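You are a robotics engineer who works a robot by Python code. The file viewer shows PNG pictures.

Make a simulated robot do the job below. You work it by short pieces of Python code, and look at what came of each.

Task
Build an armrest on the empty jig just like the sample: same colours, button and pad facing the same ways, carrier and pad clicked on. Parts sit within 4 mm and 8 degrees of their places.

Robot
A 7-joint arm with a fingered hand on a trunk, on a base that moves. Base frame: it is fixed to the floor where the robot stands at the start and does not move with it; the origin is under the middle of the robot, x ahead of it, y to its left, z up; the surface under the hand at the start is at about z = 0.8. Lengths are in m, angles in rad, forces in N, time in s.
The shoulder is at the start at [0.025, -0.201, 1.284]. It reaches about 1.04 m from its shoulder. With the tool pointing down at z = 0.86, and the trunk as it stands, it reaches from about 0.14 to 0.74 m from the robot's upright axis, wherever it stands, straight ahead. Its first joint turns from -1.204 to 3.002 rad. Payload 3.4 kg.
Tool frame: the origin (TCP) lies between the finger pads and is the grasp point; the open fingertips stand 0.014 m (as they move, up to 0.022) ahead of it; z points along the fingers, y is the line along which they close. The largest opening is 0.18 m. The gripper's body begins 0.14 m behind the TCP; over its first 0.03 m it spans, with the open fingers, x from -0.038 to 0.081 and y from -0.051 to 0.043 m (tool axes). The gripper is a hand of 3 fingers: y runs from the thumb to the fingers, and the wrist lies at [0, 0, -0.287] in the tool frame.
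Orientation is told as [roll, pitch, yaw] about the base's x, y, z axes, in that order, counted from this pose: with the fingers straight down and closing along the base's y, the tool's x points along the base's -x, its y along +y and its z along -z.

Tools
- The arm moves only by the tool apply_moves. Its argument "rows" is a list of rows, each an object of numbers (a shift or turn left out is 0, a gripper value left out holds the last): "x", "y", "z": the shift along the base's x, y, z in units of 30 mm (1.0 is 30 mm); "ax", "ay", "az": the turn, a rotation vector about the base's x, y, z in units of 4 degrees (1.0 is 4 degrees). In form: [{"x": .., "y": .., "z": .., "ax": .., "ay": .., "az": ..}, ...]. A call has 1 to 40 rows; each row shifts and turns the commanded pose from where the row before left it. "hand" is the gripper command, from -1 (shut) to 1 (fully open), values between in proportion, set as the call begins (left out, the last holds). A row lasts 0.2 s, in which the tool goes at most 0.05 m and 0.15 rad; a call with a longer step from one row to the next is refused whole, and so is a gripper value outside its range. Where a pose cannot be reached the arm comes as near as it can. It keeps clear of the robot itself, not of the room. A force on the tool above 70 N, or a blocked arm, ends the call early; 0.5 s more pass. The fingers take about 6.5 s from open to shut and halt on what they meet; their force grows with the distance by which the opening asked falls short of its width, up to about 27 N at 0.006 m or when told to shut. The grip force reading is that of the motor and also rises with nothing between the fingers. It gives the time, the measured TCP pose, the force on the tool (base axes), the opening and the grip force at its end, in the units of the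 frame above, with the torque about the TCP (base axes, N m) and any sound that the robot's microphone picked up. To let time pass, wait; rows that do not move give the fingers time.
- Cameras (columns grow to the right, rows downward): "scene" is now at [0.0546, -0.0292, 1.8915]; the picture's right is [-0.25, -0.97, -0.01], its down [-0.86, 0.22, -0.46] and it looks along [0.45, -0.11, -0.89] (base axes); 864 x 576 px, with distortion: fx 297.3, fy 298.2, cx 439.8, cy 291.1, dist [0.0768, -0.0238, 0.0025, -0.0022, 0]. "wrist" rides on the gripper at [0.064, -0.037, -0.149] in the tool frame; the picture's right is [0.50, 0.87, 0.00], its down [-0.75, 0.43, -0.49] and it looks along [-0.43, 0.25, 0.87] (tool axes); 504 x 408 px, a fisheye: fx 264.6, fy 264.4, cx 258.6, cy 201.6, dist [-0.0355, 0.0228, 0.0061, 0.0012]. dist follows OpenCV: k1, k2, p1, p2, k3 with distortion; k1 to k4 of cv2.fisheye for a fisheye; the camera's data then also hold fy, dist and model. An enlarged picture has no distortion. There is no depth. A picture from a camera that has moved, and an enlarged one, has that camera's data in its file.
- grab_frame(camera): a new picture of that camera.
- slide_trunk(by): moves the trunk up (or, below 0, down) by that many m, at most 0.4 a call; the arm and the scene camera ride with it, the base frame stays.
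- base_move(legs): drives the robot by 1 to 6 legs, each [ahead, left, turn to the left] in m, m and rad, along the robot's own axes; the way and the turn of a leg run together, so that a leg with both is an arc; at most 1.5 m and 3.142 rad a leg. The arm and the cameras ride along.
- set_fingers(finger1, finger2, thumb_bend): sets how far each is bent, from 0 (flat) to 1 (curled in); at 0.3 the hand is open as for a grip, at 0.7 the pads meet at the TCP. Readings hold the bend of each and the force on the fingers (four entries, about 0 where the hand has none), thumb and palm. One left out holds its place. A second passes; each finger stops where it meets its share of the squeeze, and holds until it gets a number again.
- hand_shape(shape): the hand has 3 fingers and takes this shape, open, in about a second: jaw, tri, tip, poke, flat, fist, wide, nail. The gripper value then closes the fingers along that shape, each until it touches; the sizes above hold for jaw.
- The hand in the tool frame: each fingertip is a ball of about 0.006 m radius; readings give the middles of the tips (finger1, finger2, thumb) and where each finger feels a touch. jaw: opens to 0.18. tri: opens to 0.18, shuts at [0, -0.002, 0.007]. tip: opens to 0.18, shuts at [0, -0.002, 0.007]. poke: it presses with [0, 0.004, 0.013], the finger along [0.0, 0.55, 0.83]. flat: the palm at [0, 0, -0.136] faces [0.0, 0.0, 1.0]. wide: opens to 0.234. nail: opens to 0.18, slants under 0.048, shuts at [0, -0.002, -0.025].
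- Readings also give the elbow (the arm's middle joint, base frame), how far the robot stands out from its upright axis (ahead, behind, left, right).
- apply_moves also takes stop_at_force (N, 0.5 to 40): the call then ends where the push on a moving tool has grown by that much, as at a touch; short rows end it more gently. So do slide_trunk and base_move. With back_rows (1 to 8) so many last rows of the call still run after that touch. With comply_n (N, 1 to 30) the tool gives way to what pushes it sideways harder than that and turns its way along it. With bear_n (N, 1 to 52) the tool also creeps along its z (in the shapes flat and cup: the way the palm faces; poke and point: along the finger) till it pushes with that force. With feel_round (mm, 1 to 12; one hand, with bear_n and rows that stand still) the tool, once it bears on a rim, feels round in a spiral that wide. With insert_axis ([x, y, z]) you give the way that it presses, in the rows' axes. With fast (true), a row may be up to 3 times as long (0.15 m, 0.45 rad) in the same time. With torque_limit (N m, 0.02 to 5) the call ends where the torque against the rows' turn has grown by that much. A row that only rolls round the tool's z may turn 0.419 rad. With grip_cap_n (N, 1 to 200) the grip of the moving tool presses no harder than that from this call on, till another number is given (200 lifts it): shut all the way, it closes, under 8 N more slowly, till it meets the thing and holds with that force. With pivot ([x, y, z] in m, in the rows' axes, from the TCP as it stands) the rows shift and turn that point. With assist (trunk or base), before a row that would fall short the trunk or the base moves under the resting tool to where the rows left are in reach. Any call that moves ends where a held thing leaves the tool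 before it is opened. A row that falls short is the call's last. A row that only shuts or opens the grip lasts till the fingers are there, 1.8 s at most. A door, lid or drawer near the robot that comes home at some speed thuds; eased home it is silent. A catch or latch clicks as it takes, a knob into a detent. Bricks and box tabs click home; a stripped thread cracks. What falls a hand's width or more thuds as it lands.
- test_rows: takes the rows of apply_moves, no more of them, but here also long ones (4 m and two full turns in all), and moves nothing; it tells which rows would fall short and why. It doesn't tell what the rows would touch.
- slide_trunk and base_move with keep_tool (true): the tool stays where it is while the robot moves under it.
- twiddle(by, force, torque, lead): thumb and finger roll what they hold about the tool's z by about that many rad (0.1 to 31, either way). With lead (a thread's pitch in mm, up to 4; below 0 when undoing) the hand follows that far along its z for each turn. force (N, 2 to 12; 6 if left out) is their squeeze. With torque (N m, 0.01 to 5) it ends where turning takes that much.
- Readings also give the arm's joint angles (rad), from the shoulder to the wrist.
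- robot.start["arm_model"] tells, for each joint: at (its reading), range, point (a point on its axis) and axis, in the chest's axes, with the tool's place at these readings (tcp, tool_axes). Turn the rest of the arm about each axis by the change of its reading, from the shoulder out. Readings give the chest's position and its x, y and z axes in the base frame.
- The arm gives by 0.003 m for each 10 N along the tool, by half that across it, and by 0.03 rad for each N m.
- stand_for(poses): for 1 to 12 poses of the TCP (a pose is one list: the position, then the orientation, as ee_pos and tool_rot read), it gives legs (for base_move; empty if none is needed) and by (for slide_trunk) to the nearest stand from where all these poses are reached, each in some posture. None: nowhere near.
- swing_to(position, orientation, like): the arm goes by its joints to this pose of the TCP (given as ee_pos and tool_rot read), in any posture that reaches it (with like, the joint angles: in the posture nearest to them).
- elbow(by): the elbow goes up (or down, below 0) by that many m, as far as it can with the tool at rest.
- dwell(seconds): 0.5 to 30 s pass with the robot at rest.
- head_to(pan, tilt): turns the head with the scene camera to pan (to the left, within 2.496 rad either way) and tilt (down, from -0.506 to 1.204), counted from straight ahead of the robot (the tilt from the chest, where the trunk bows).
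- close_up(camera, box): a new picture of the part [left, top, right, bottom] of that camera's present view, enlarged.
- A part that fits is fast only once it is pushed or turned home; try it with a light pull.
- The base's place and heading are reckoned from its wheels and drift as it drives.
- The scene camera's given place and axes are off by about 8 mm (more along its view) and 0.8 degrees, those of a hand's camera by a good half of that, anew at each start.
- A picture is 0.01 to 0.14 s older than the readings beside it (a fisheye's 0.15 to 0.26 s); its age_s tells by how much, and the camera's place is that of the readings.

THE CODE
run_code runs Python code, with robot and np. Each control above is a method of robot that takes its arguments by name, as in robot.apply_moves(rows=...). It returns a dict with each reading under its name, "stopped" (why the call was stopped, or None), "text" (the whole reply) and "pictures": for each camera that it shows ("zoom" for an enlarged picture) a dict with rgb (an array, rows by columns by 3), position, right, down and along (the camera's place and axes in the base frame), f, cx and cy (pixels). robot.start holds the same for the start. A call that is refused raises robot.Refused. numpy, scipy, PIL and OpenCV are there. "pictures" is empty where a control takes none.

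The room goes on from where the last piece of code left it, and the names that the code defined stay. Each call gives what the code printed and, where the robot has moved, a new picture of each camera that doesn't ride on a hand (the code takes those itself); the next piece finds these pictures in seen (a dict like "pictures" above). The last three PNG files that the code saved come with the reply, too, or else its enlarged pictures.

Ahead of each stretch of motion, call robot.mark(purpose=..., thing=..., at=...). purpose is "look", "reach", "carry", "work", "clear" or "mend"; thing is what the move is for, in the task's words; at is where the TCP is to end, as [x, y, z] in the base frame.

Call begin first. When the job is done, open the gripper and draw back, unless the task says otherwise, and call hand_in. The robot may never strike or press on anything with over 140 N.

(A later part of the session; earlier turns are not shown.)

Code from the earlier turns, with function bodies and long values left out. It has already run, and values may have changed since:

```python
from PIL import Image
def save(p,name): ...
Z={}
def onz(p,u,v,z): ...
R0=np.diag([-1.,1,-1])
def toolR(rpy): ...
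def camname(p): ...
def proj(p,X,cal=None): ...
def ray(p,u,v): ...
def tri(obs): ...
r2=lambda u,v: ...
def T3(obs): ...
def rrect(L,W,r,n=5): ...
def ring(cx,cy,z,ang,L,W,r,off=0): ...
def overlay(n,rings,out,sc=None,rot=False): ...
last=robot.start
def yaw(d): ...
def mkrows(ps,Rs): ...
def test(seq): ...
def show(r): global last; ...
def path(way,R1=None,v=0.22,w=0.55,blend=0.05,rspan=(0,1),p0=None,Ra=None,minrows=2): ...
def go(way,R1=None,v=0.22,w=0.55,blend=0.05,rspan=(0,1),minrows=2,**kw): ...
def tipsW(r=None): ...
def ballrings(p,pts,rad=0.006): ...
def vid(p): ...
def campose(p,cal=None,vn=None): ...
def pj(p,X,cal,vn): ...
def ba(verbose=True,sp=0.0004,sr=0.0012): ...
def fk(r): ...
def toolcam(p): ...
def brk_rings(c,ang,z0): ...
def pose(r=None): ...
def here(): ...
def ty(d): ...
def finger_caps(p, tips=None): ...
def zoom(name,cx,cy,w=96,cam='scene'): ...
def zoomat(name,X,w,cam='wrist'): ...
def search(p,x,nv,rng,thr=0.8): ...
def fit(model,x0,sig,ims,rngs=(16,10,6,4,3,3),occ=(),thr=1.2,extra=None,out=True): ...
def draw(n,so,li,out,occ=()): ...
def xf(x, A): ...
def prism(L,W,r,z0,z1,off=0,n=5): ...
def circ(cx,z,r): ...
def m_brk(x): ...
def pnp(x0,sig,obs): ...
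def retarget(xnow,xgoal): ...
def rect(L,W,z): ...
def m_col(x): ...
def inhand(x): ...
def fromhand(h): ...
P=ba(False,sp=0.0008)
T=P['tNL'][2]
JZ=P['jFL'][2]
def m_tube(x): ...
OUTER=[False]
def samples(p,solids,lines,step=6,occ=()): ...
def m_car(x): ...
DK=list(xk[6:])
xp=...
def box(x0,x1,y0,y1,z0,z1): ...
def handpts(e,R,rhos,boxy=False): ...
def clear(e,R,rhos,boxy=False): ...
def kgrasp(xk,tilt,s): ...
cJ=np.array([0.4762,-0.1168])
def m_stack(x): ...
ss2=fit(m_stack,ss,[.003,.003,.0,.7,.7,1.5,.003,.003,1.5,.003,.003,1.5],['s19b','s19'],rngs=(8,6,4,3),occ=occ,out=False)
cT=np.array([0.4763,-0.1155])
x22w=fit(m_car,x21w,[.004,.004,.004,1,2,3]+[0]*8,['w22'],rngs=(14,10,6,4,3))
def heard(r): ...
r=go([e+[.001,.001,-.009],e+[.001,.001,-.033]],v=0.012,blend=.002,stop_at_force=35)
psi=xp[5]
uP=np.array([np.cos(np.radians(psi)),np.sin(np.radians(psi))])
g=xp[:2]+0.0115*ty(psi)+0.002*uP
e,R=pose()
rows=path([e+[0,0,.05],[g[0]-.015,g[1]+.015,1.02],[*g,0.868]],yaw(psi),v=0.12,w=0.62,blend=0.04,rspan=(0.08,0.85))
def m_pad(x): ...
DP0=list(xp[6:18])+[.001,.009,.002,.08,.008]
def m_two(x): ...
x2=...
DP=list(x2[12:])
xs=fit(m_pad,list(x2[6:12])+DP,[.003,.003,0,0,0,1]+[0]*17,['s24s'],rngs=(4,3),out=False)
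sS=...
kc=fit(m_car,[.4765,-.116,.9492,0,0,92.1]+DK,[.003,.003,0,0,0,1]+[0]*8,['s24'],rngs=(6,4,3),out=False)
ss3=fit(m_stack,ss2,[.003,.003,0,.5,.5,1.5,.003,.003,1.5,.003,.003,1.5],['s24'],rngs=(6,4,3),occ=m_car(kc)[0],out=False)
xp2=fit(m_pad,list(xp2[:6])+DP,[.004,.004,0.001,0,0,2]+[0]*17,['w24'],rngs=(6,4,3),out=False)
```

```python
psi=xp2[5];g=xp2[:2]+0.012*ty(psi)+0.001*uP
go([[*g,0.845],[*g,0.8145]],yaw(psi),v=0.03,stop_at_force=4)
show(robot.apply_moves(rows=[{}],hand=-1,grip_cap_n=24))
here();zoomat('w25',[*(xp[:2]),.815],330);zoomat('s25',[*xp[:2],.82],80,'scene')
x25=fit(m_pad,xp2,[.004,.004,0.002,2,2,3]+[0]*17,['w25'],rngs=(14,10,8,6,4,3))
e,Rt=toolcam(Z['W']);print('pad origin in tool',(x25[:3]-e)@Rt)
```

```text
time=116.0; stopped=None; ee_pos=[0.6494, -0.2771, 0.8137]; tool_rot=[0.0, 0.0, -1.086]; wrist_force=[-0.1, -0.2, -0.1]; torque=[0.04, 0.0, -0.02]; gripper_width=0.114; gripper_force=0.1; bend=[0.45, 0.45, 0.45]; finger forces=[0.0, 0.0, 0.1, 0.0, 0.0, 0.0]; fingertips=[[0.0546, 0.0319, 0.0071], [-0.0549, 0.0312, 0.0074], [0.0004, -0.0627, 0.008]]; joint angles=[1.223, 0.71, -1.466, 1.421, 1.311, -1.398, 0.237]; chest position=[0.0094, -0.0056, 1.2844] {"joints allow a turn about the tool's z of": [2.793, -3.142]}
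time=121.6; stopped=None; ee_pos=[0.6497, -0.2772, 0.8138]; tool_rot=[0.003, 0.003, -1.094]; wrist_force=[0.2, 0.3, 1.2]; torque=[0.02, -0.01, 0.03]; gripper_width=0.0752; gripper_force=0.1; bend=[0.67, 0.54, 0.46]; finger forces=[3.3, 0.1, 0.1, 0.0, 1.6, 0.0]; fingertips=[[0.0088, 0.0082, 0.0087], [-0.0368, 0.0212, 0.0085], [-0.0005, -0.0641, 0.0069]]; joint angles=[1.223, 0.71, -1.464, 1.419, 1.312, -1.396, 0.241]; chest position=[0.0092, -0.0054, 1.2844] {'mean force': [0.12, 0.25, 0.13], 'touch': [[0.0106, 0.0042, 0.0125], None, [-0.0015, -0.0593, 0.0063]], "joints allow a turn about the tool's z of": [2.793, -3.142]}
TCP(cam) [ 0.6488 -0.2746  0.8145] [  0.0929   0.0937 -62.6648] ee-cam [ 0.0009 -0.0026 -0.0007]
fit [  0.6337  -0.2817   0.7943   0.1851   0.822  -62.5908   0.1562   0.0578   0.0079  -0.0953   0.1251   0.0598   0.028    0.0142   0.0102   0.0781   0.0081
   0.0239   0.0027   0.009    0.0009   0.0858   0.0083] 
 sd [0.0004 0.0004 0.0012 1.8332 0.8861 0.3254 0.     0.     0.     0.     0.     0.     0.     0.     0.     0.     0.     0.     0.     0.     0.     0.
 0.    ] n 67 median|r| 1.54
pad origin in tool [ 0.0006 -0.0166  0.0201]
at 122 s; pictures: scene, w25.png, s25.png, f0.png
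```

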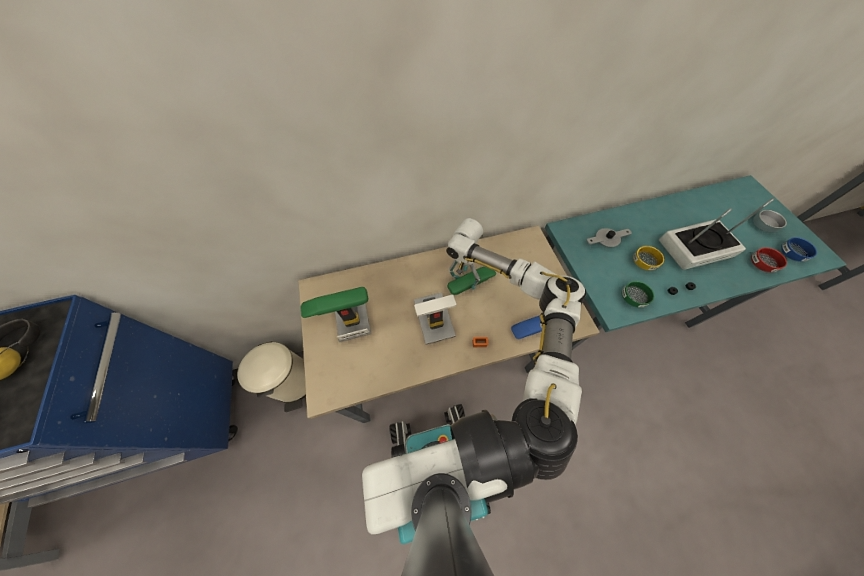

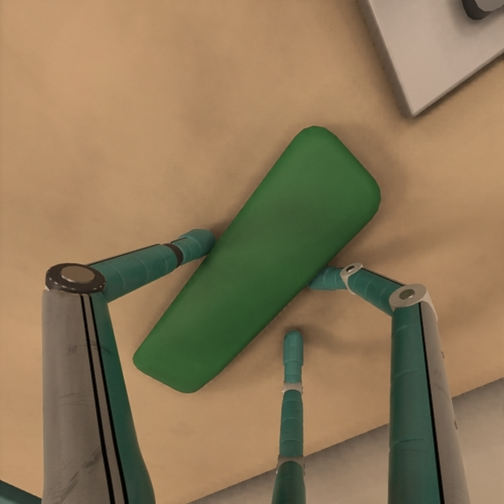

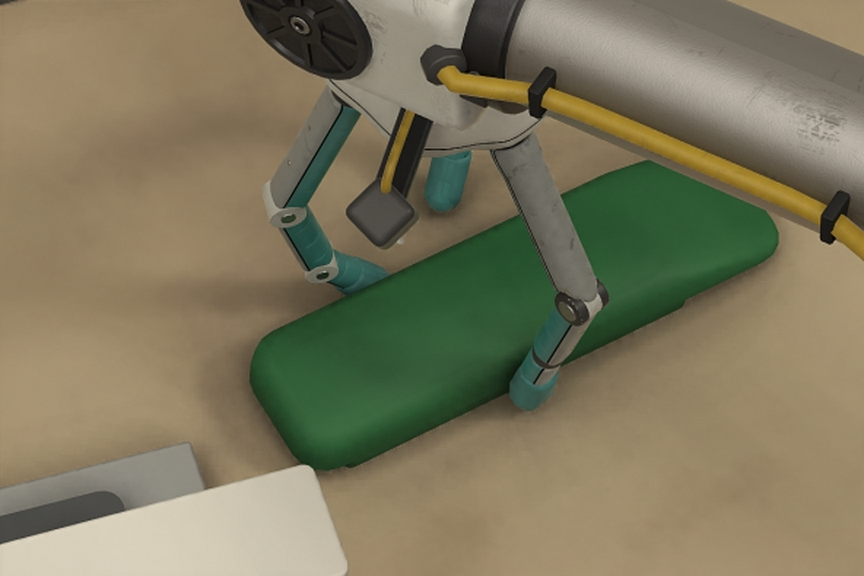

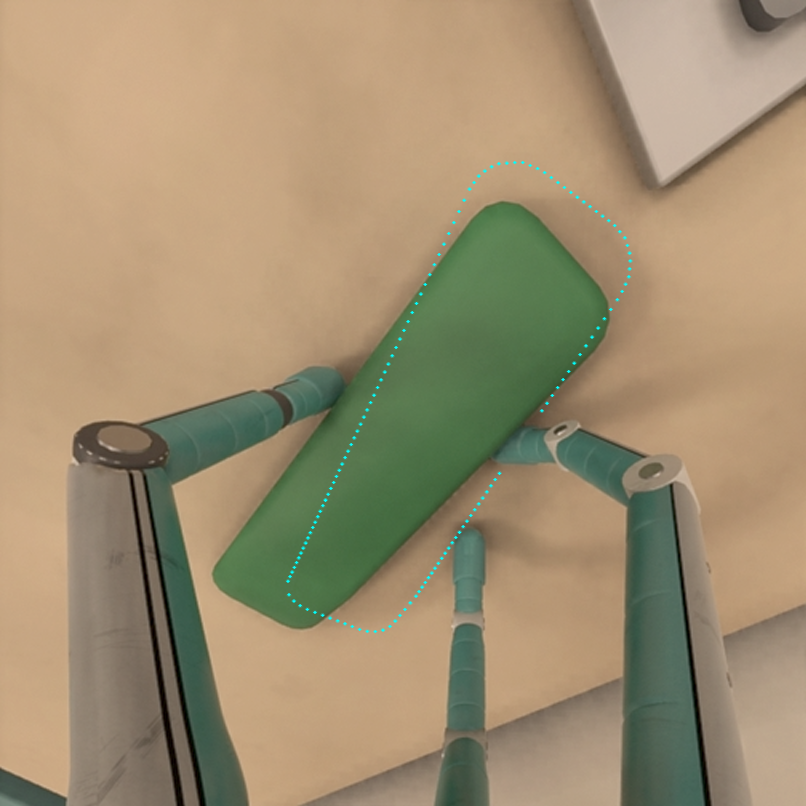

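```python
a=onz(Z['s25'],686,306,T);b=onz(Z['s25'],350,468,T);u=(a-b)[:2];u/=np.linalg.norm(u);an=np.degrees(np.arctan2(u[1],u[0]));c_=(a+b)[:2]/2+0.029*np.array([-u[1],u[0]]);print(c_,an)
x25s=fit(m_pad,[*c_,T,0,0,an]+DP,[.004,.004,0,0,0,3]+[0]*17,['s25'],rngs=(14,10,8,6,4,3),out=False)
x25=fit(m_pad,x25s,[.004,.004,0.002,0,0,3]+[0]*17,['w25'],rngs=(10,8,6,4,3))
e,Rt=toolcam(Z['W']);print('pad origin in tool',(x25[:3]-e)@Rt)
psi=x25[5];uP=np.array([np.cos(np.radians(psi)),np.sin(np.radians(psi))]);g=x25[:2]+0.020*ty(psi)+0.002*uP;print(g-e[:2])
# gaps of the tips to the pad's sides along the way
for t in(0,.25,.5,.75,1):
    Rm=yaw(-62.66+t*(psi+62.66)).as_matrix()@R0;ee=e+t*np.r_[g-e[:2],0]
    tp=ee+np.array([[.042*.866,.021,.007],[-.042*.866,.021,.007],[0,-.069,.007]])@Rm.T
    print(t,np.round((abs((tp[:,:2]-x25[:2])@ty(psi))-.03-.006)*1000,1))
```

```text
[ 0.6267 -0.298 ] -76.16125947227086
fit [  0.6266  -0.2978   0.7959   0.       0.     -75.9195   0.1562   0.0578   0.0079  -0.0953   0.1251   0.0598   0.028    0.0142   0.0102   0.0781   0.0081
   0.0239   0.0027   0.009    0.0009   0.0858   0.0083] 
 sd [0.0001 0.0002 0.     0.     0.     0.0731 0.     0.     0.     0.     0.     0.     0.     0.     0.     0.     0.     0.     0.     0.     0.     0.
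 0.    ] n 181 median|r| 0.16
fit [  0.628   -0.2974   0.7965   0.       0.     -74.1479   0.1562   0.0578   0.0079  -0.0953   0.1251   0.0598   0.028    0.0142   0.0102   0.0781   0.0081
   0.0239   0.0027   0.009    0.0009   0.0858   0.0083] 
 sd [0.0002 0.0003 0.0007 0.     0.     0.1625 0.     0.     0.     0.     0.     0.     0.     0.     0.     0.     0.     0.     0.     0.     0.     0.
 0.    ] n 102 median|r| 0.08
pad origin in tool [-0.0107 -0.029   0.0179]
[-0.001  -0.0192]
0 [ 3.6 18.1  5.4]
0.25 [ 4.  14.9  7.6]
0.5 [ 4.4 11.6  9.5]
0.75 [ 4.7  8.4 11.4]
1 [ 5.  5. 13.]
at 122 s; pictures: f0.png
```

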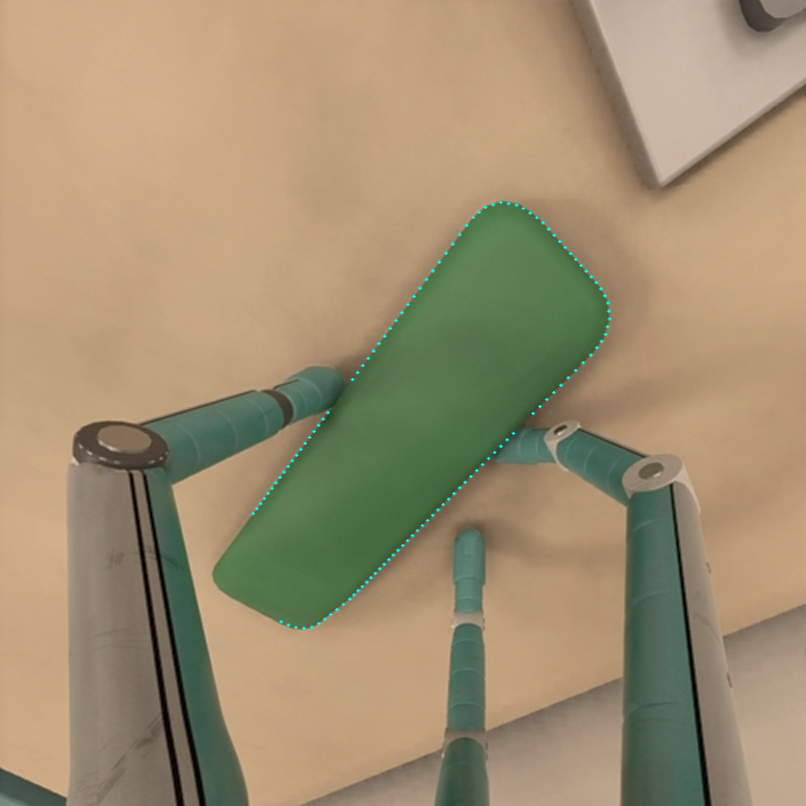

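```python
robot.mark(purpose='mend',thing='green pad, gripped anew after it was pushed aside',at=[*g,0.815])
show(robot.set_fingers(finger1=0.535,finger2=0.535,thumb_bend=0.425))
here();zoomat('w26',[*(x25[:2]),.815],330);zoomat('s26',[*x25[:2],.82],80,'scene')
x26s=fit(m_pad,x25s,[.006,.006,0,0,0,4]+[0]*17,['s26'],rngs=(24,14,10,8,6,4,3),out=False)
x26=fit(m_pad,x26s,[.004,.004,0.002,0,0,3]+[0]*17,['w26'],rngs=(10,8,6,4,3));draw('s26',*m_pad(x26s),'f1.png')
e,Rt=toolcam(Z['W']);print('pad origin in tool',(x26[:3]-e)@Rt)
psi=x26[5];uP=np.array([np.cos(np.radians(psi)),np.sin(np.radians(psi))]);g=x26[:2]+0.0195*ty(psi)+0.002*uP;print(g-e[:2])
for t in(0,.25,.5,.75,1):
    Rm=yaw(-62.66+t*(psi+62.66)).as_matrix()@R0;ee=e+t*np.r_[g-e[:2],0]
    tp=ee+np.array(last['fingertips'])@Rm.T
    print(t,np.round((abs((tp[:,:2]-x26[:2])@ty(psi))-.03-.006)*1000,1))
```

```text
time=122.9; stopped=None; ee_pos=[0.6489, -0.2775, 0.8139]; tool_rot=[0.001, 0.001, -1.096]; wrist_force=[-0.1, -0.1, -0.7]; torque=[0.01, -0.02, -0.02]; gripper_width=0.0858; gripper_force=0.0; bend=[0.53, 0.53, 0.42]; finger forces=[0.0, 0.0, 0.0, 0.0, 0.1, 0.0]; fingertips=[[0.0391, 0.0228, 0.0068], [-0.0384, 0.0216, 0.0078], [-0.0006, -0.0698, 0.0074]]; joint angles=[1.223, 0.712, -1.464, 1.424, 1.311, -1.398, 0.244]; chest position=[0.0093, -0.0055, 1.2844] {'mean force': [0.33, 0.05, 0.4]}
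TCP(cam) [ 0.6488 -0.2751  0.8146] [ -0.0453   0.1719 -62.724 ] ee-cam [ 0.0001 -0.0024 -0.0007]
fit [  0.6244  -0.2994   0.7959   0.       0.     -77.2971   0.1562   0.0578   0.0079  -0.0953   0.1251   0.0598   0.028    0.0142   0.0102   0.0781   0.0081
   0.0239   0.0027   0.009    0.0009   0.0858   0.0083] 
 sd [0.0001 0.0002 0.     0.     0.     0.0724 0.     0.     0.     0.     0.     0.     0.     0.     0.     0.     0.     0.     0.     0.     0.     0.
 0.    ] n 184 median|r| 0.11
fit [  0.6258  -0.3009   0.7964   0.       0.     -77.3341   0.1562   0.0578   0.0079  -0.0953   0.1251   0.0598   0.028    0.0142   0.0102   0.0781   0.0081
   0.0239   0.0027   0.009    0.0009   0.0858   0.0083] 
 sd [0.0002 0.0003 0.0007 0.     0.     0.1849 0.     0.     0.     0.     0.     0.     0.     0.     0.     0.     0.     0.     0.     0.     0.     0.
 0.    ] n 94 median|r| 0.07
pad origin in tool [-0.0125 -0.0323  0.0182]
[-0.0035 -0.0235]
0 [ 4.2 22.7  3.3]
0.25 [ 4.9 18.5  6.5]
0.5 [ 5.4 14.1  9.4]
0.75 [ 5.9  9.7 12. ]
1 [ 6.3  5.1 14.3]
at 123 s; pictures: scene, s26.png, f0.png, f1.png
```

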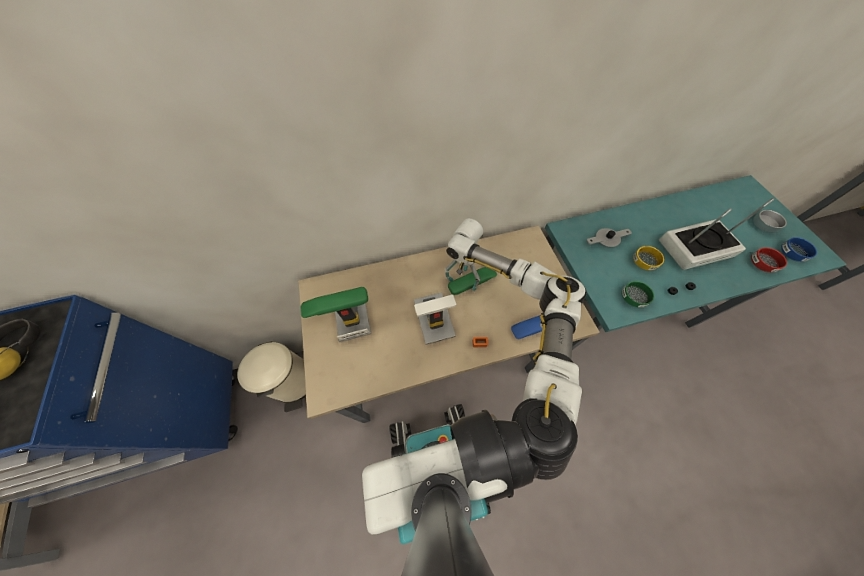

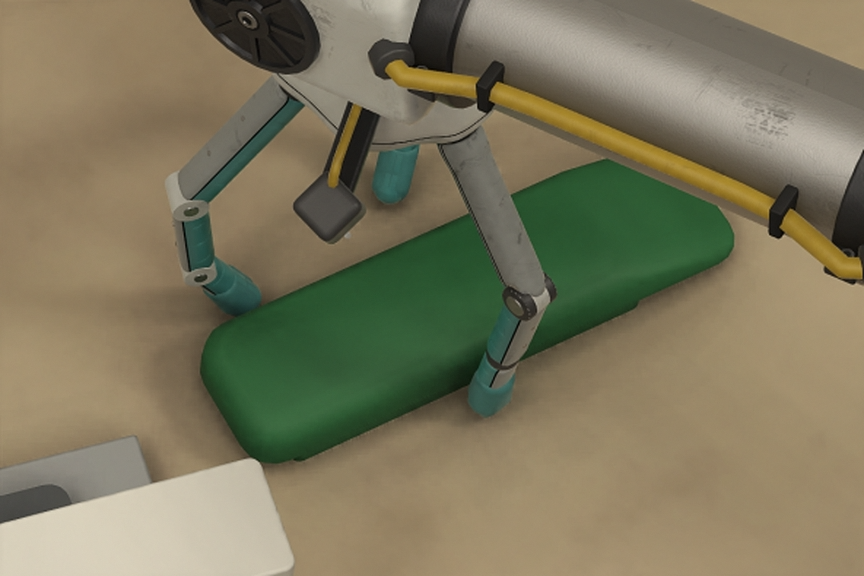

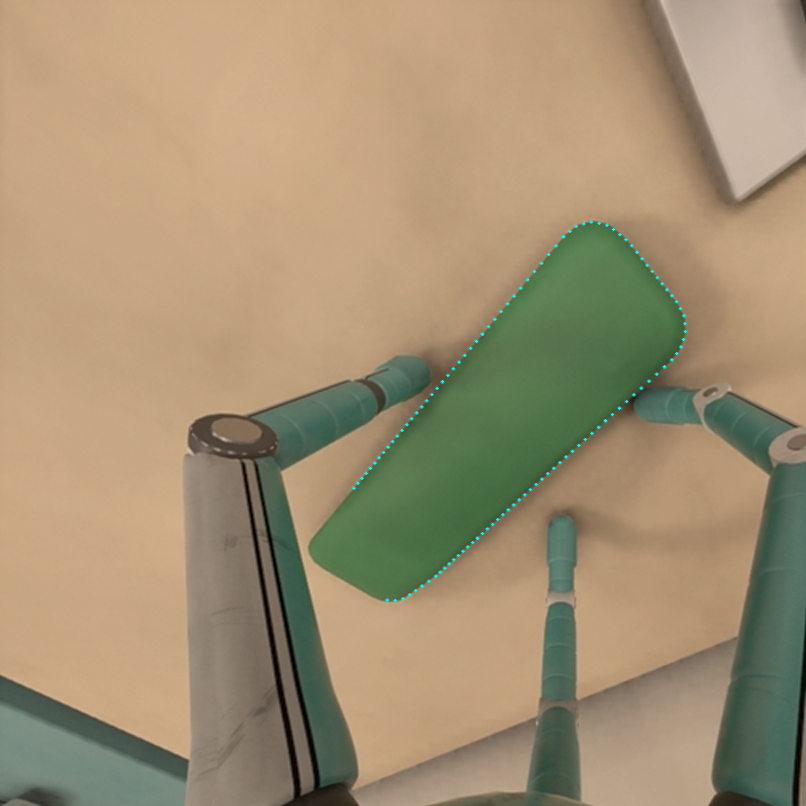

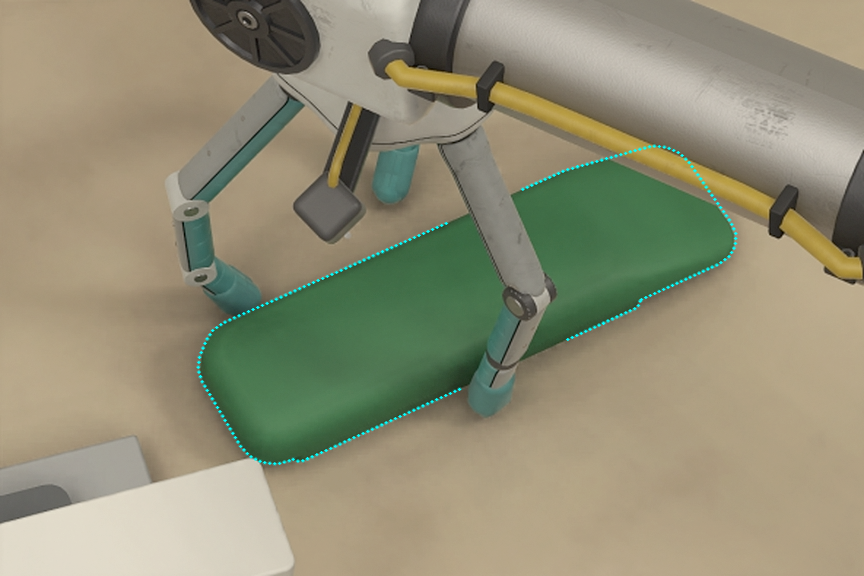

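```python
e,R=pose()
go([[*g,e[2]+0.003]],yaw(psi),v=0.03,w=0.25)
show(robot.set_fingers(finger1=0.63,finger2=0.63,thumb_bend=0.54))
here();zoomat('w27',[*(x26[:2]),.815],330);zoomat('s27',[*x26[:2],.82],80,'scene')
x27s=fit(m_pad,x26s,[.006,.006,0,0,0,4]+[0]*17,['s27'],rngs=(24,14,10,8,6,4,3),out=False)
x27=fit(m_pad,x27s,[.004,.004,0.002,1,1,3]+[0]*17,['w27'],rngs=(10,8,6,4,3))
e,Rt=toolcam(Z['W']);print('pad origin in tool',(x27[:3]-e)@Rt)
```

```text
time=125.0; stopped=None; ee_pos=[0.6435, -0.2999, 0.8185]; tool_rot=[0.005, -0.001, -1.344]; wrist_force=[-0.7, 0.1, -0.2]; torque=[0.02, -0.01, -0.05]; gripper_width=0.0847; gripper_force=0.0; bend=[0.53, 0.53, 0.42]; finger forces=[0.0, 0.0, 0.0, 0.0, 0.0, 0.1]; fingertips=[[0.0394, 0.0231, 0.0083], [-0.0384, 0.0216, 0.0078], [-0.0003, -0.0693, 0.0075]]; joint angles=[1.206, 0.75, -1.433, 1.435, 1.302, -1.407, 0.461]; chest position=[0.0092, -0.0058, 1.2844] {"joints allow a turn about the tool's z of": [2.618, -3.491]}
time=126.1; stopped=None; ee_pos=[0.644, -0.3004, 0.8191]; tool_rot=[0.007, -0.002, -1.345]; wrist_force=[-0.8, -0.2, 0.8]; torque=[0.03, -0.04, 0.0]; gripper_width=0.0553; gripper_force=12.6; bend=[0.59, 0.59, 0.52]; finger forces=[6.5, 5.9, 0.0, 0.1, 13.2, 0.0]; fingertips=[[0.025, 0.0189, 0.008], [-0.0241, 0.0189, 0.0087], [0.0, -0.0475, 0.008]]; joint angles=[1.206, 0.752, -1.433, 1.435, 1.3, -1.407, 0.463]; chest position=[0.0089, -0.0057, 1.2844] {'mean force': [-0.3, -0.39, 0.79], 'touch': [[0.0251, 0.0158, 0.0097], [-0.0244, 0.0144, 0.009], [0.0001, -0.0434, 0.0079]]}
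TCP(cam) [ 0.6447 -0.2995  0.8186] [  0.31    -0.1274 -77.0272] ee-cam [-0.0007 -0.0009  0.0005]
fit [  0.6312  -0.2979   0.7959   0.       0.     -77.3296   0.1562   0.0578   0.0079  -0.0953   0.1251   0.0598   0.028    0.0142   0.0102   0.0781   0.0081
   0.0239   0.0027   0.009    0.0009   0.0858   0.0083] 
 sd [0.0001 0.0002 0.     0.     0.     0.0734 0.     0.     0.     0.     0.     0.     0.     0.     0.     0.     0.     0.     0.     0.     0.     0.
 0.    ] n 177 median|r| 0.15
fit [  0.6305  -0.3008   0.7974  -0.2096  -0.2771 -77.3929   0.1562   0.0578   0.0079  -0.0953   0.1251   0.0598   0.028    0.0142   0.0102   0.0781   0.0081
   0.0239   0.0027   0.009    0.0009   0.0858   0.0083] 
 sd [0.0002 0.0002 0.0007 0.9041 0.4107 0.1559 0.     0.     0.     0.     0.     0.     0.     0.     0.     0.     0.     0.     0.     0.     0.     0.
 0.    ] n 117 median|r| 0.12
pad origin in tool [ 0.002  -0.0142  0.0211]
at 126 s; pictures: scene, w27.png, s27.png, f0.png
```

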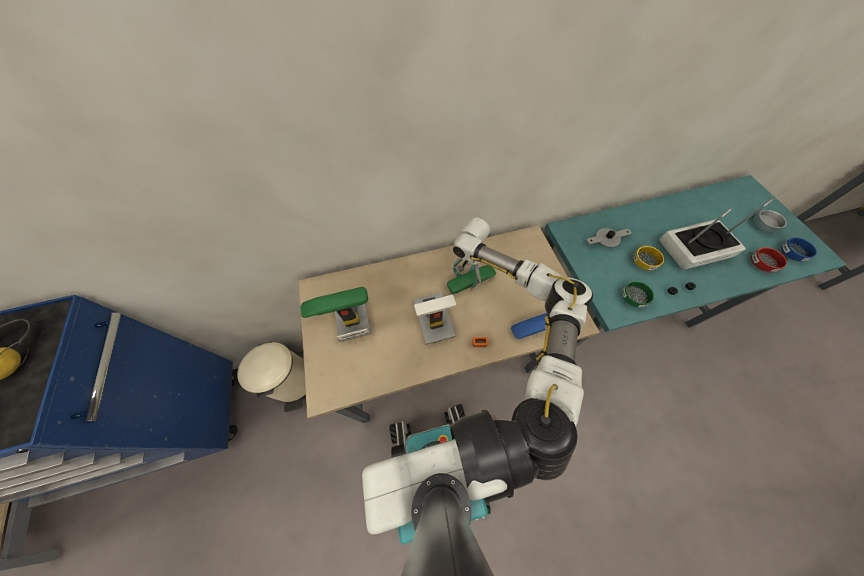

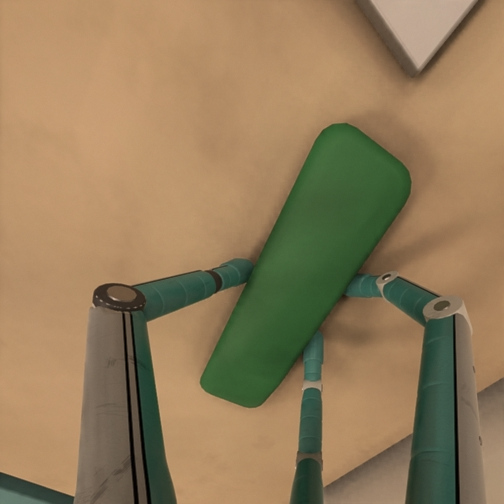

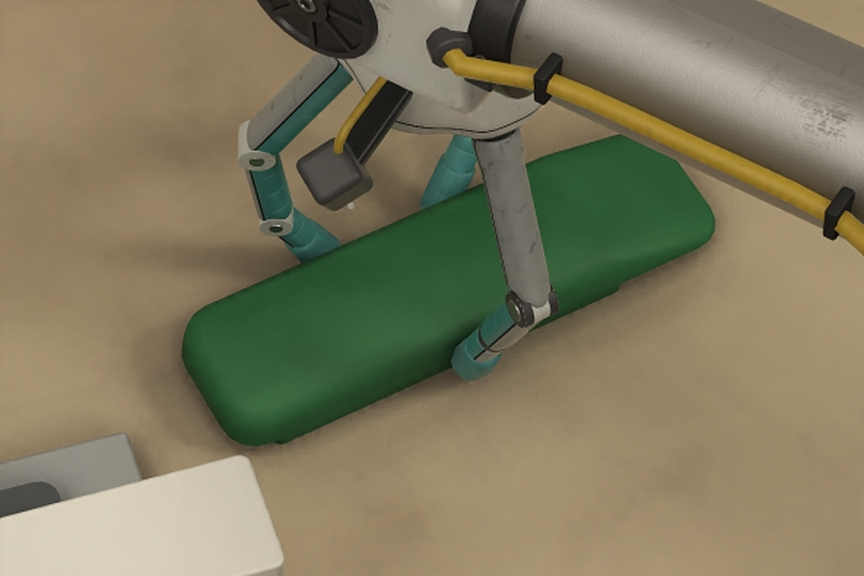

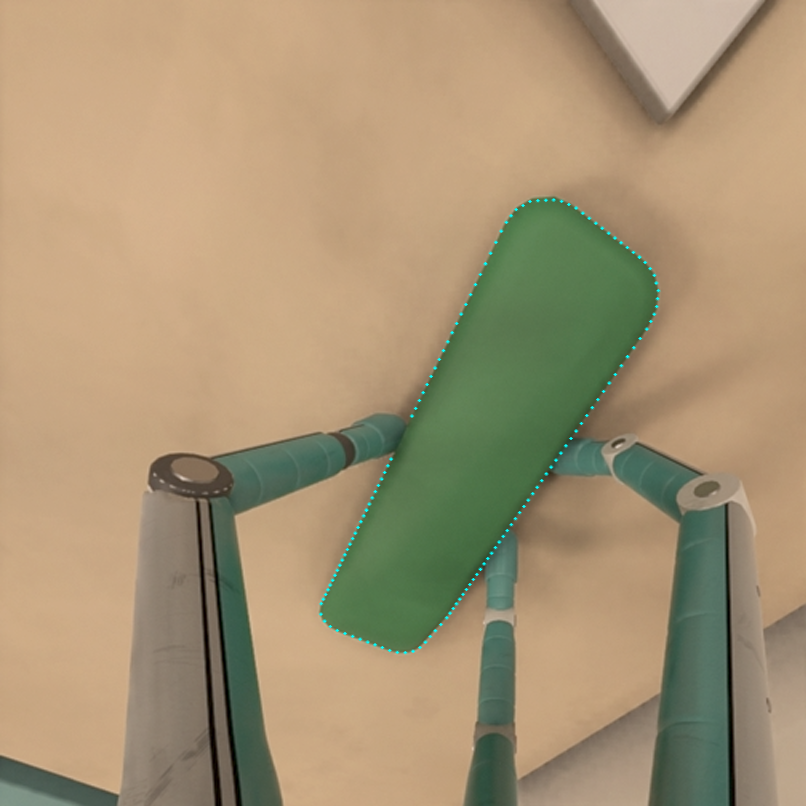

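```python
hP=inhand(x27);cK=np.array([0.4760,-0.1160])
p1,R1=retarget(list(x27[:3])+[0,0,x27[5]],[cK[0],cK[1]+.0015,0.985,0,0,92.2]);e,R=pose();print(p1,R1.as_euler('xyz',degrees=True),np.degrees((R1*R.inv()).as_rotvec()))
robot.mark(purpose='carry',thing='green pad onto the carrier',at=list(p1-[0,0,.016]))
go([[e[0],e[1],1.045],[p1[0],p1[1],1.045],p1],R1,v=0.12,w=0.56,blend=0.05,rspan=(0.07,0.92))
here();x28=fromhand(hP);zoomat('w28',np.array(x28[:3])+[0,0,.015],330);zoomat('s28',[cK[0],cK[1]+.012,.95],90,'scene')
OUTER[0]=True
x28w=fit(m_pad,x28+DP,[.004,.004,.002,2,2,3]+[0]*17,['w28'],rngs=(14,10,6,4,3),out=False)
x28s=fit(m_pad,x28w,[.004,.004,0,1,1,1]+[0]*17,['s28'],rngs=(14,8,6,4,3),out=False)
OUTER[0]=False
ss4=fit(m_stack,ss3,[.003,.003,0,.3,.3,1.5,.003,.003,1.5,.003,.003,1.5],['s28'],rngs=(6,4,3),occ=m_car(kc)[0]+m_pad(x28s)[0],out=False);print(ss4-ss3)
draw('w28',m_pad(x28w)[0]+m_car(kc)[0]+m_stack(ss4)[0],[],'f0.png');draw('s28',m_pad(x28s)[0]+m_car(kc)[0]+m_stack(ss4)[0],[],'f1.png')
```

```text
[ 0.4618 -0.1132  1.0062] [ 0.31   -0.1274 92.5657] [  0.       0.     169.5929]
time=133.5; stopped=None; ee_pos=[0.4619, -0.1136, 1.0056]; tool_rot=[0.006, -0.008, 1.613]; wrist_force=[-0.2, 0.4, -1.4]; torque=[-0.02, 0.01, 0.02]; gripper_width=0.0554; gripper_force=12.8; bend=[0.59, 0.59, 0.52]; finger forces=[6.6, 6.1, 0.0, 0.1, 12.8, 0.1]; fingertips=[[0.025, 0.0189, 0.008], [-0.0241, 0.0189, 0.0087], [-0.0002, -0.0463, 0.0074]]; joint angles=[1.461, 0.778, -1.395, 2.239, 1.555, -1.691, -1.733]; chest position=[0.0091, -0.0039, 1.2845] {'touch': [[0.0255, 0.0149, 0.0093], [-0.024, 0.0147, 0.0086], [-0.0003, -0.0433, 0.0071]], "joints allow a turn about the tool's z of": [4.712, -1.222]}
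TCP(cam) [ 0.4614 -0.1126  1.0052] [ 0.273  -0.5197 92.4207] ee-cam [ 0.0005 -0.001   0.0004]
fit [ 0.4742 -0.1137  0.9836 -0.4868 -1.058  91.9888  0.1562  0.0578  0.0079 -0.0953  0.1251  0.0598  0.028   0.0142  0.0102  0.0781  0.0081  0.0239  0.0027
  0.009   0.0009  0.0858  0.0083] 
 sd [0.0003 0.0002 0.0007 1.4588 0.466  0.1579 0.     0.     0.     0.     0.     0.     0.     0.     0.     0.     0.     0.     0.     0.     0.     0.
 0.    ] n 116 median|r| 0.22
fit [ 0.4767 -0.1151  0.9836 -0.8333 -0.7677 92.1589  0.1562  0.0578  0.0079 -0.0953  0.1251  0.0598  0.028   0.0142  0.0102  0.0781  0.0081  0.0239  0.0027
  0.009   0.0009  0.0858  0.0083] 
 sd [0.0002 0.0001 0.     0.5904 0.6604 0.3058 0.     0.     0.     0.     0.     0.     0.     0.     0.     0.     0.     0.     0.     0.     0.     0.
 0.    ] n 140 median|r| 0.09
fit [  0.4765  -0.1157   0.8454  -0.6429   0.2662 -88.1574   0.4773  -0.1161  91.634    0.4772  -0.1168   1.8467] 
 sd [0.0002 0.0002 0.     0.1823 0.2048 0.6151 0.0002 0.0002 0.6266 0.0002 0.0002 0.5818] n 175 median|r| 0.14
[-0.0001  0.0001  0.     -0.0361  0.0033 -0.0496 -0.0001  0.0001  0.0289 -0.0001  0.0001 -0.0764]
at 133 s; pictures: scene, s28.png, f0.png, f1.png
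```

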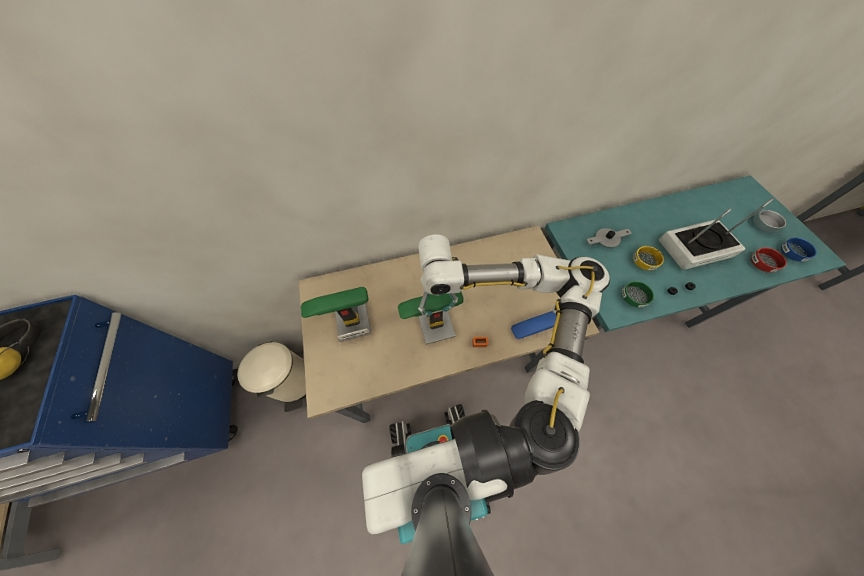

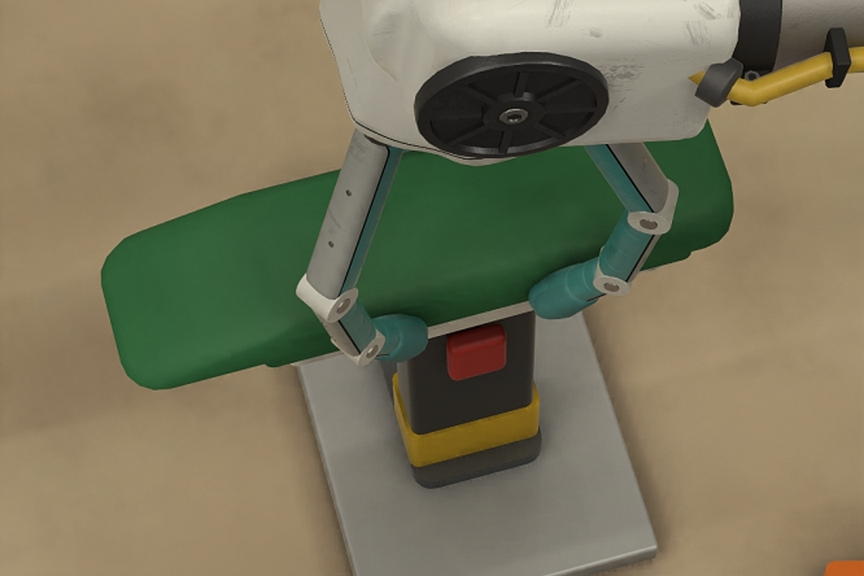

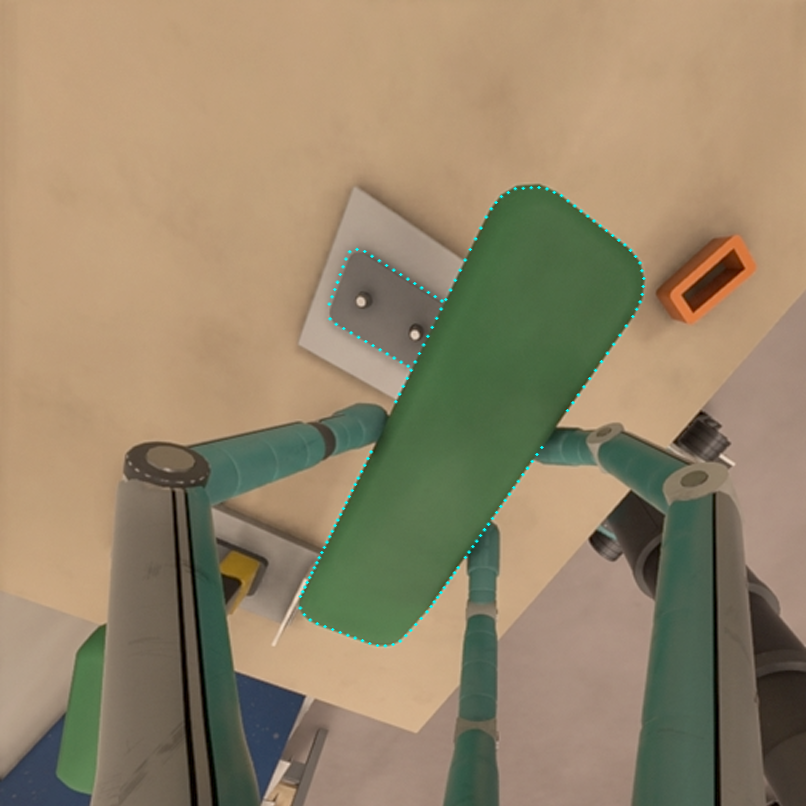

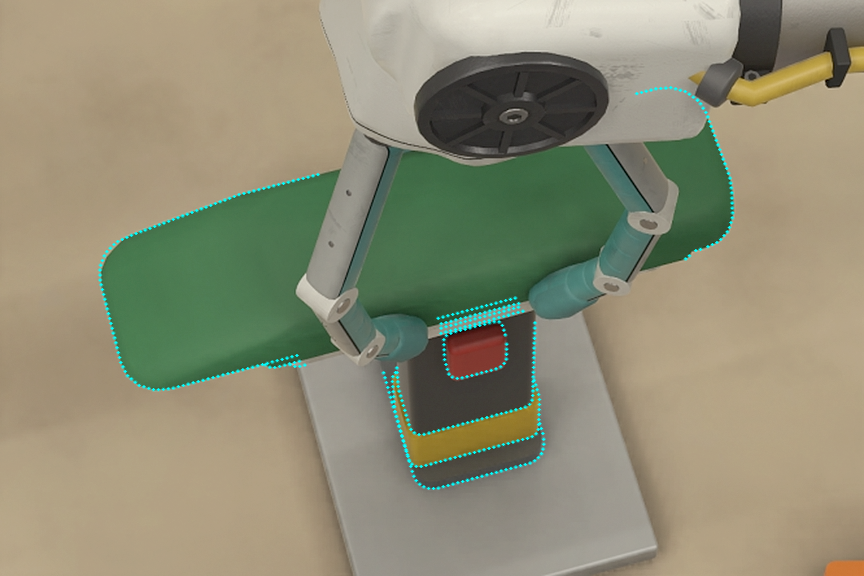

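```python
hP=inhand(x28w)
xn=[*x28w[:3],-0.3,-0.7,92.08];xg=[x28w[0],x28w[1]-0.0008,0.979,0,0,92.2]
q,R1=retarget(xn,xg)
r=go([q,q-[0,0,.015]],R1,v=0.009,blend=0.002,rspan=(0,.25),stop_at_force=7);heard(r)
here();x29=fromhand(hP);print(np.array(x29));zoomat('w29',np.array(x29[:3])+[0,0,.015],300);zoomat('s29',[cK[0],cK[1]+.012,.95],90,'scene')
OUTER[0]=True
x29w=fit(m_pad,x29+DP,[.004,.004,.002,2,2,3]+[0]*17,['w29'],rngs=(14,10,6,4,3),out=False)
x29s=fit(m_pad,x29w,[.004,.004,0,1,1,1]+[0]*17,['s29'],rngs=(14,8,6,4,3),out=False)
```

```text
time=136.4; stopped=None; ee_pos=[0.4622, -0.1139, 0.9902]; tool_rot=[0.009, 0.005, 1.612]; wrist_force=[0.0, 0.4, 3.7]; torque=[0.01, 0.04, 0.0]; gripper_width=0.0554; gripper_force=13.0; bend=[0.59, 0.59, 0.52]; finger forces=[6.9, 6.3, 0.0, 0.0, 12.9, 0.0]; fingertips=[[0.0254, 0.02, 0.0095], [-0.0241, 0.0189, 0.0087], [-0.0002, -0.0463, 0.0074]]; joint angles=[1.435, 0.771, -1.417, 2.229, 1.518, -1.684, -1.737]; chest position=[0.0088, -0.0053, 1.2845] {'touch': [[0.0254, 0.0164, 0.0089], [-0.0231, 0.0145, 0.0093], [0.0003, -0.0417, 0.0077]], "joints allow a turn about the tool's z of": [4.712, -1.222], 'heard': 'snap'}
  heard: ['heard: snap']
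TCP(cam) [ 0.4604 -0.1143  0.9887] [ 0.4935  0.3057 92.4147] ee-cam [0.0018 0.0004 0.0015]
[ 0.4732 -0.1157  0.9671 -0.2725 -0.2309 91.9808]
fit [ 0.473  -0.1157  0.9675 -0.5368 -0.2724 91.9804  0.1562  0.0578  0.0079 -0.0953  0.1251  0.0598  0.028   0.0142  0.0102  0.0781  0.0081  0.0239  0.0027
  0.009   0.0009  0.0858  0.0083] 
 sd [0.0002 0.0002 0.0006 1.2919 0.3754 0.1247 0.     0.     0.     0.     0.     0.     0.     0.     0.     0.     0.     0.     0.     0.     0.     0.
 0.    ] n 138 median|r| 0.25
fit [ 0.4764 -0.1162  0.9675 -0.2594 -0.3114 92.1717  0.1562  0.0578  0.0079 -0.0953  0.1251  0.0598  0.028   0.0142  0.0102  0.0781  0.0081  0.0239  0.0027
  0.009   0.0009  0.0858  0.0083] 
 sd [0.0002 0.0001 0.     0.5859 0.6719 0.3168 0.     0.     0.     0.     0.     0.     0.     0.     0.     0.     0.     0.     0.     0.     0.     0.
 0.    ] n 135 median|r| 0.17
at 136 s; pictures: scene, w29.png, s29.png
```

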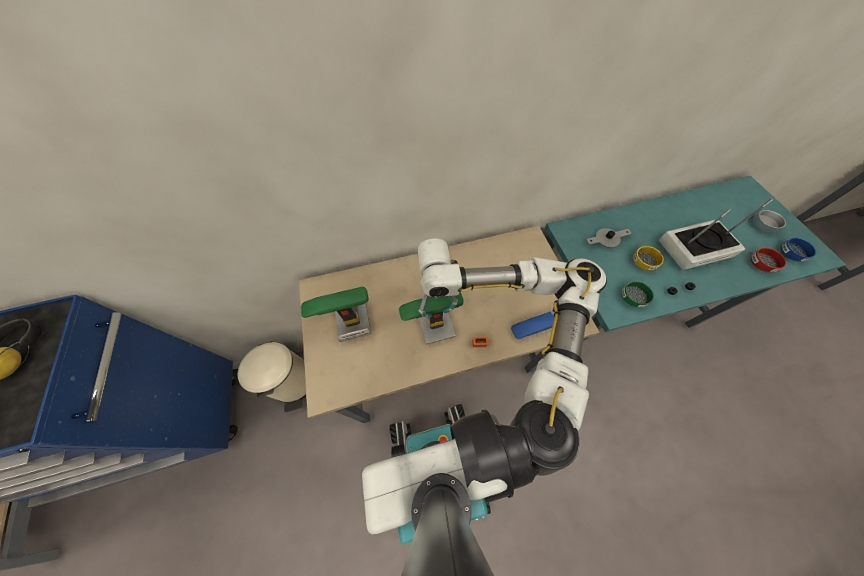

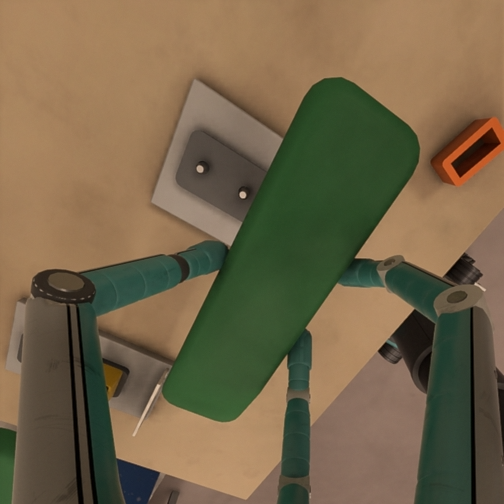

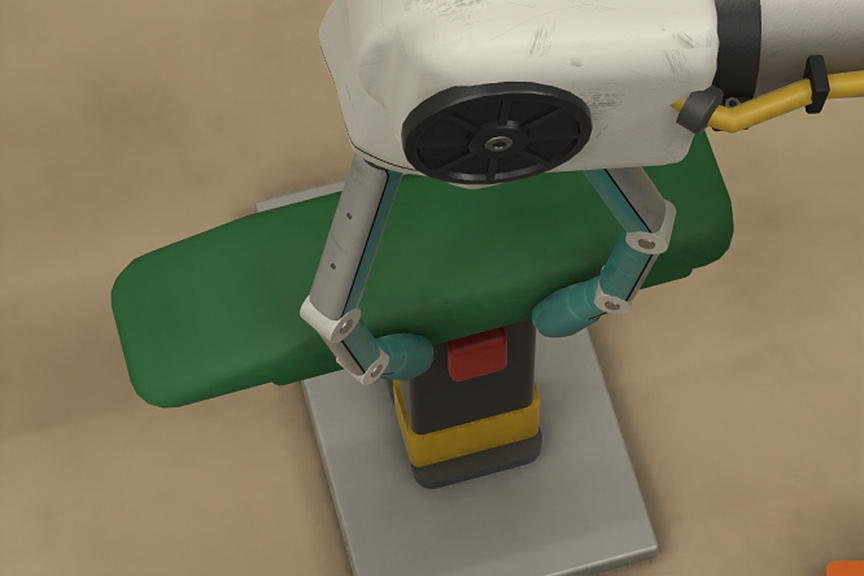

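```python
e,R=pose()
robot.mark(purpose='work',thing='green pad and carrier, light pull to check the clicks',at=list(e+[0,0,.006]))
r=go([e+[0,0,.008]],v=0.01,stop_at_force=12);heard(r)
here();zoomat('s30',[cK[0],cK[1]+.012,.95],90,'scene')
OUTER[0]=True
x30s=fit(m_pad,x29s,[.0003,.002,.01,0,0,1]+[0]*17,['s30'],rngs=(14,8,6,4,3),out=False)
OUTER[0]=False
y=ss4.copy();y[2]+=x30s[2]-x29s[2]
ss5=fit(m_stack,y,[.0003,.003,.01,.3,.3,1.5,.003,.003,1.5,.003,.003,1.5],['s30'],rngs=(10,6,4,3),occ=m_pad(x30s)[0],out=False)
im=np.hstack([Z['s29']['rgb'][280:520,340:600],Z['s30']['rgb'][280:520,340:600]]);Image.fromarray((255*(im/255.)**0.7).astype(np.uint8)).resize((1300,600),Image.LANCZOS).save('a.png')
```

```text
time=138.1; stopped=None; ee_pos=[0.4619, -0.1145, 0.9948]; tool_rot=[0.011, 0.005, 1.612]; wrist_force=[0.5, -0.5, -3.2]; torque=[0.01, 0.06, -0.04]; gripper_width=0.0554; gripper_force=12.9; bend=[0.59, 0.59, 0.52]; finger forces=[6.6, 6.1, 0.0, 0.0, 12.7, 0.0]; fingertips=[[0.0254, 0.02, 0.0095], [-0.0241, 0.0189, 0.0087], [-0.0002, -0.0463, 0.0074]]; joint angles=[1.443, 0.771, -1.41, 2.231, 1.532, -1.693, -1.735]; chest position=[0.0099, -0.0044, 1.2846] {'touch': [[0.0252, 0.0156, 0.009], [-0.0243, 0.0153, 0.0084], [-0.0004, -0.0416, 0.0085]], "joints allow a turn about the tool's z of": [4.712, -1.222]}
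  heard: []
TCP(cam) [ 0.4611 -0.1146  0.9936] [ 0.6881  0.3047 92.4219] ee-cam [0.0008 0.0001 0.0012]
fit [ 0.4765 -0.1169  0.9708 -0.2594 -0.3114 92.2575  0.1562  0.0578  0.0079 -0.0953  0.1251  0.0598  0.028   0.0142  0.0102  0.0781  0.0081  0.0239  0.0027
  0.009   0.0009  0.0858  0.0083] 
 sd [0.0002 0.0001 0.0006 0.     0.     0.0902 0.     0.     0.     0.     0.     0.     0.     0.     0.     0.     0.     0.     0.     0.     0.     0.
 0.    ] n 138 median|r| 0.13
fit [  0.4765  -0.1168   0.8508  -0.5182   0.2246 -88.246    0.4774  -0.1162  91.6184   0.4773  -0.1169   1.7441] 
 sd [0.0003 0.0002 0.0009 0.2871 0.23   0.6653 0.0002 0.0002 0.6425 0.0002 0.0002 0.6346] n 150 median|r| 0.19
at 138 s; pictures: scene, s30.png, a.png
```

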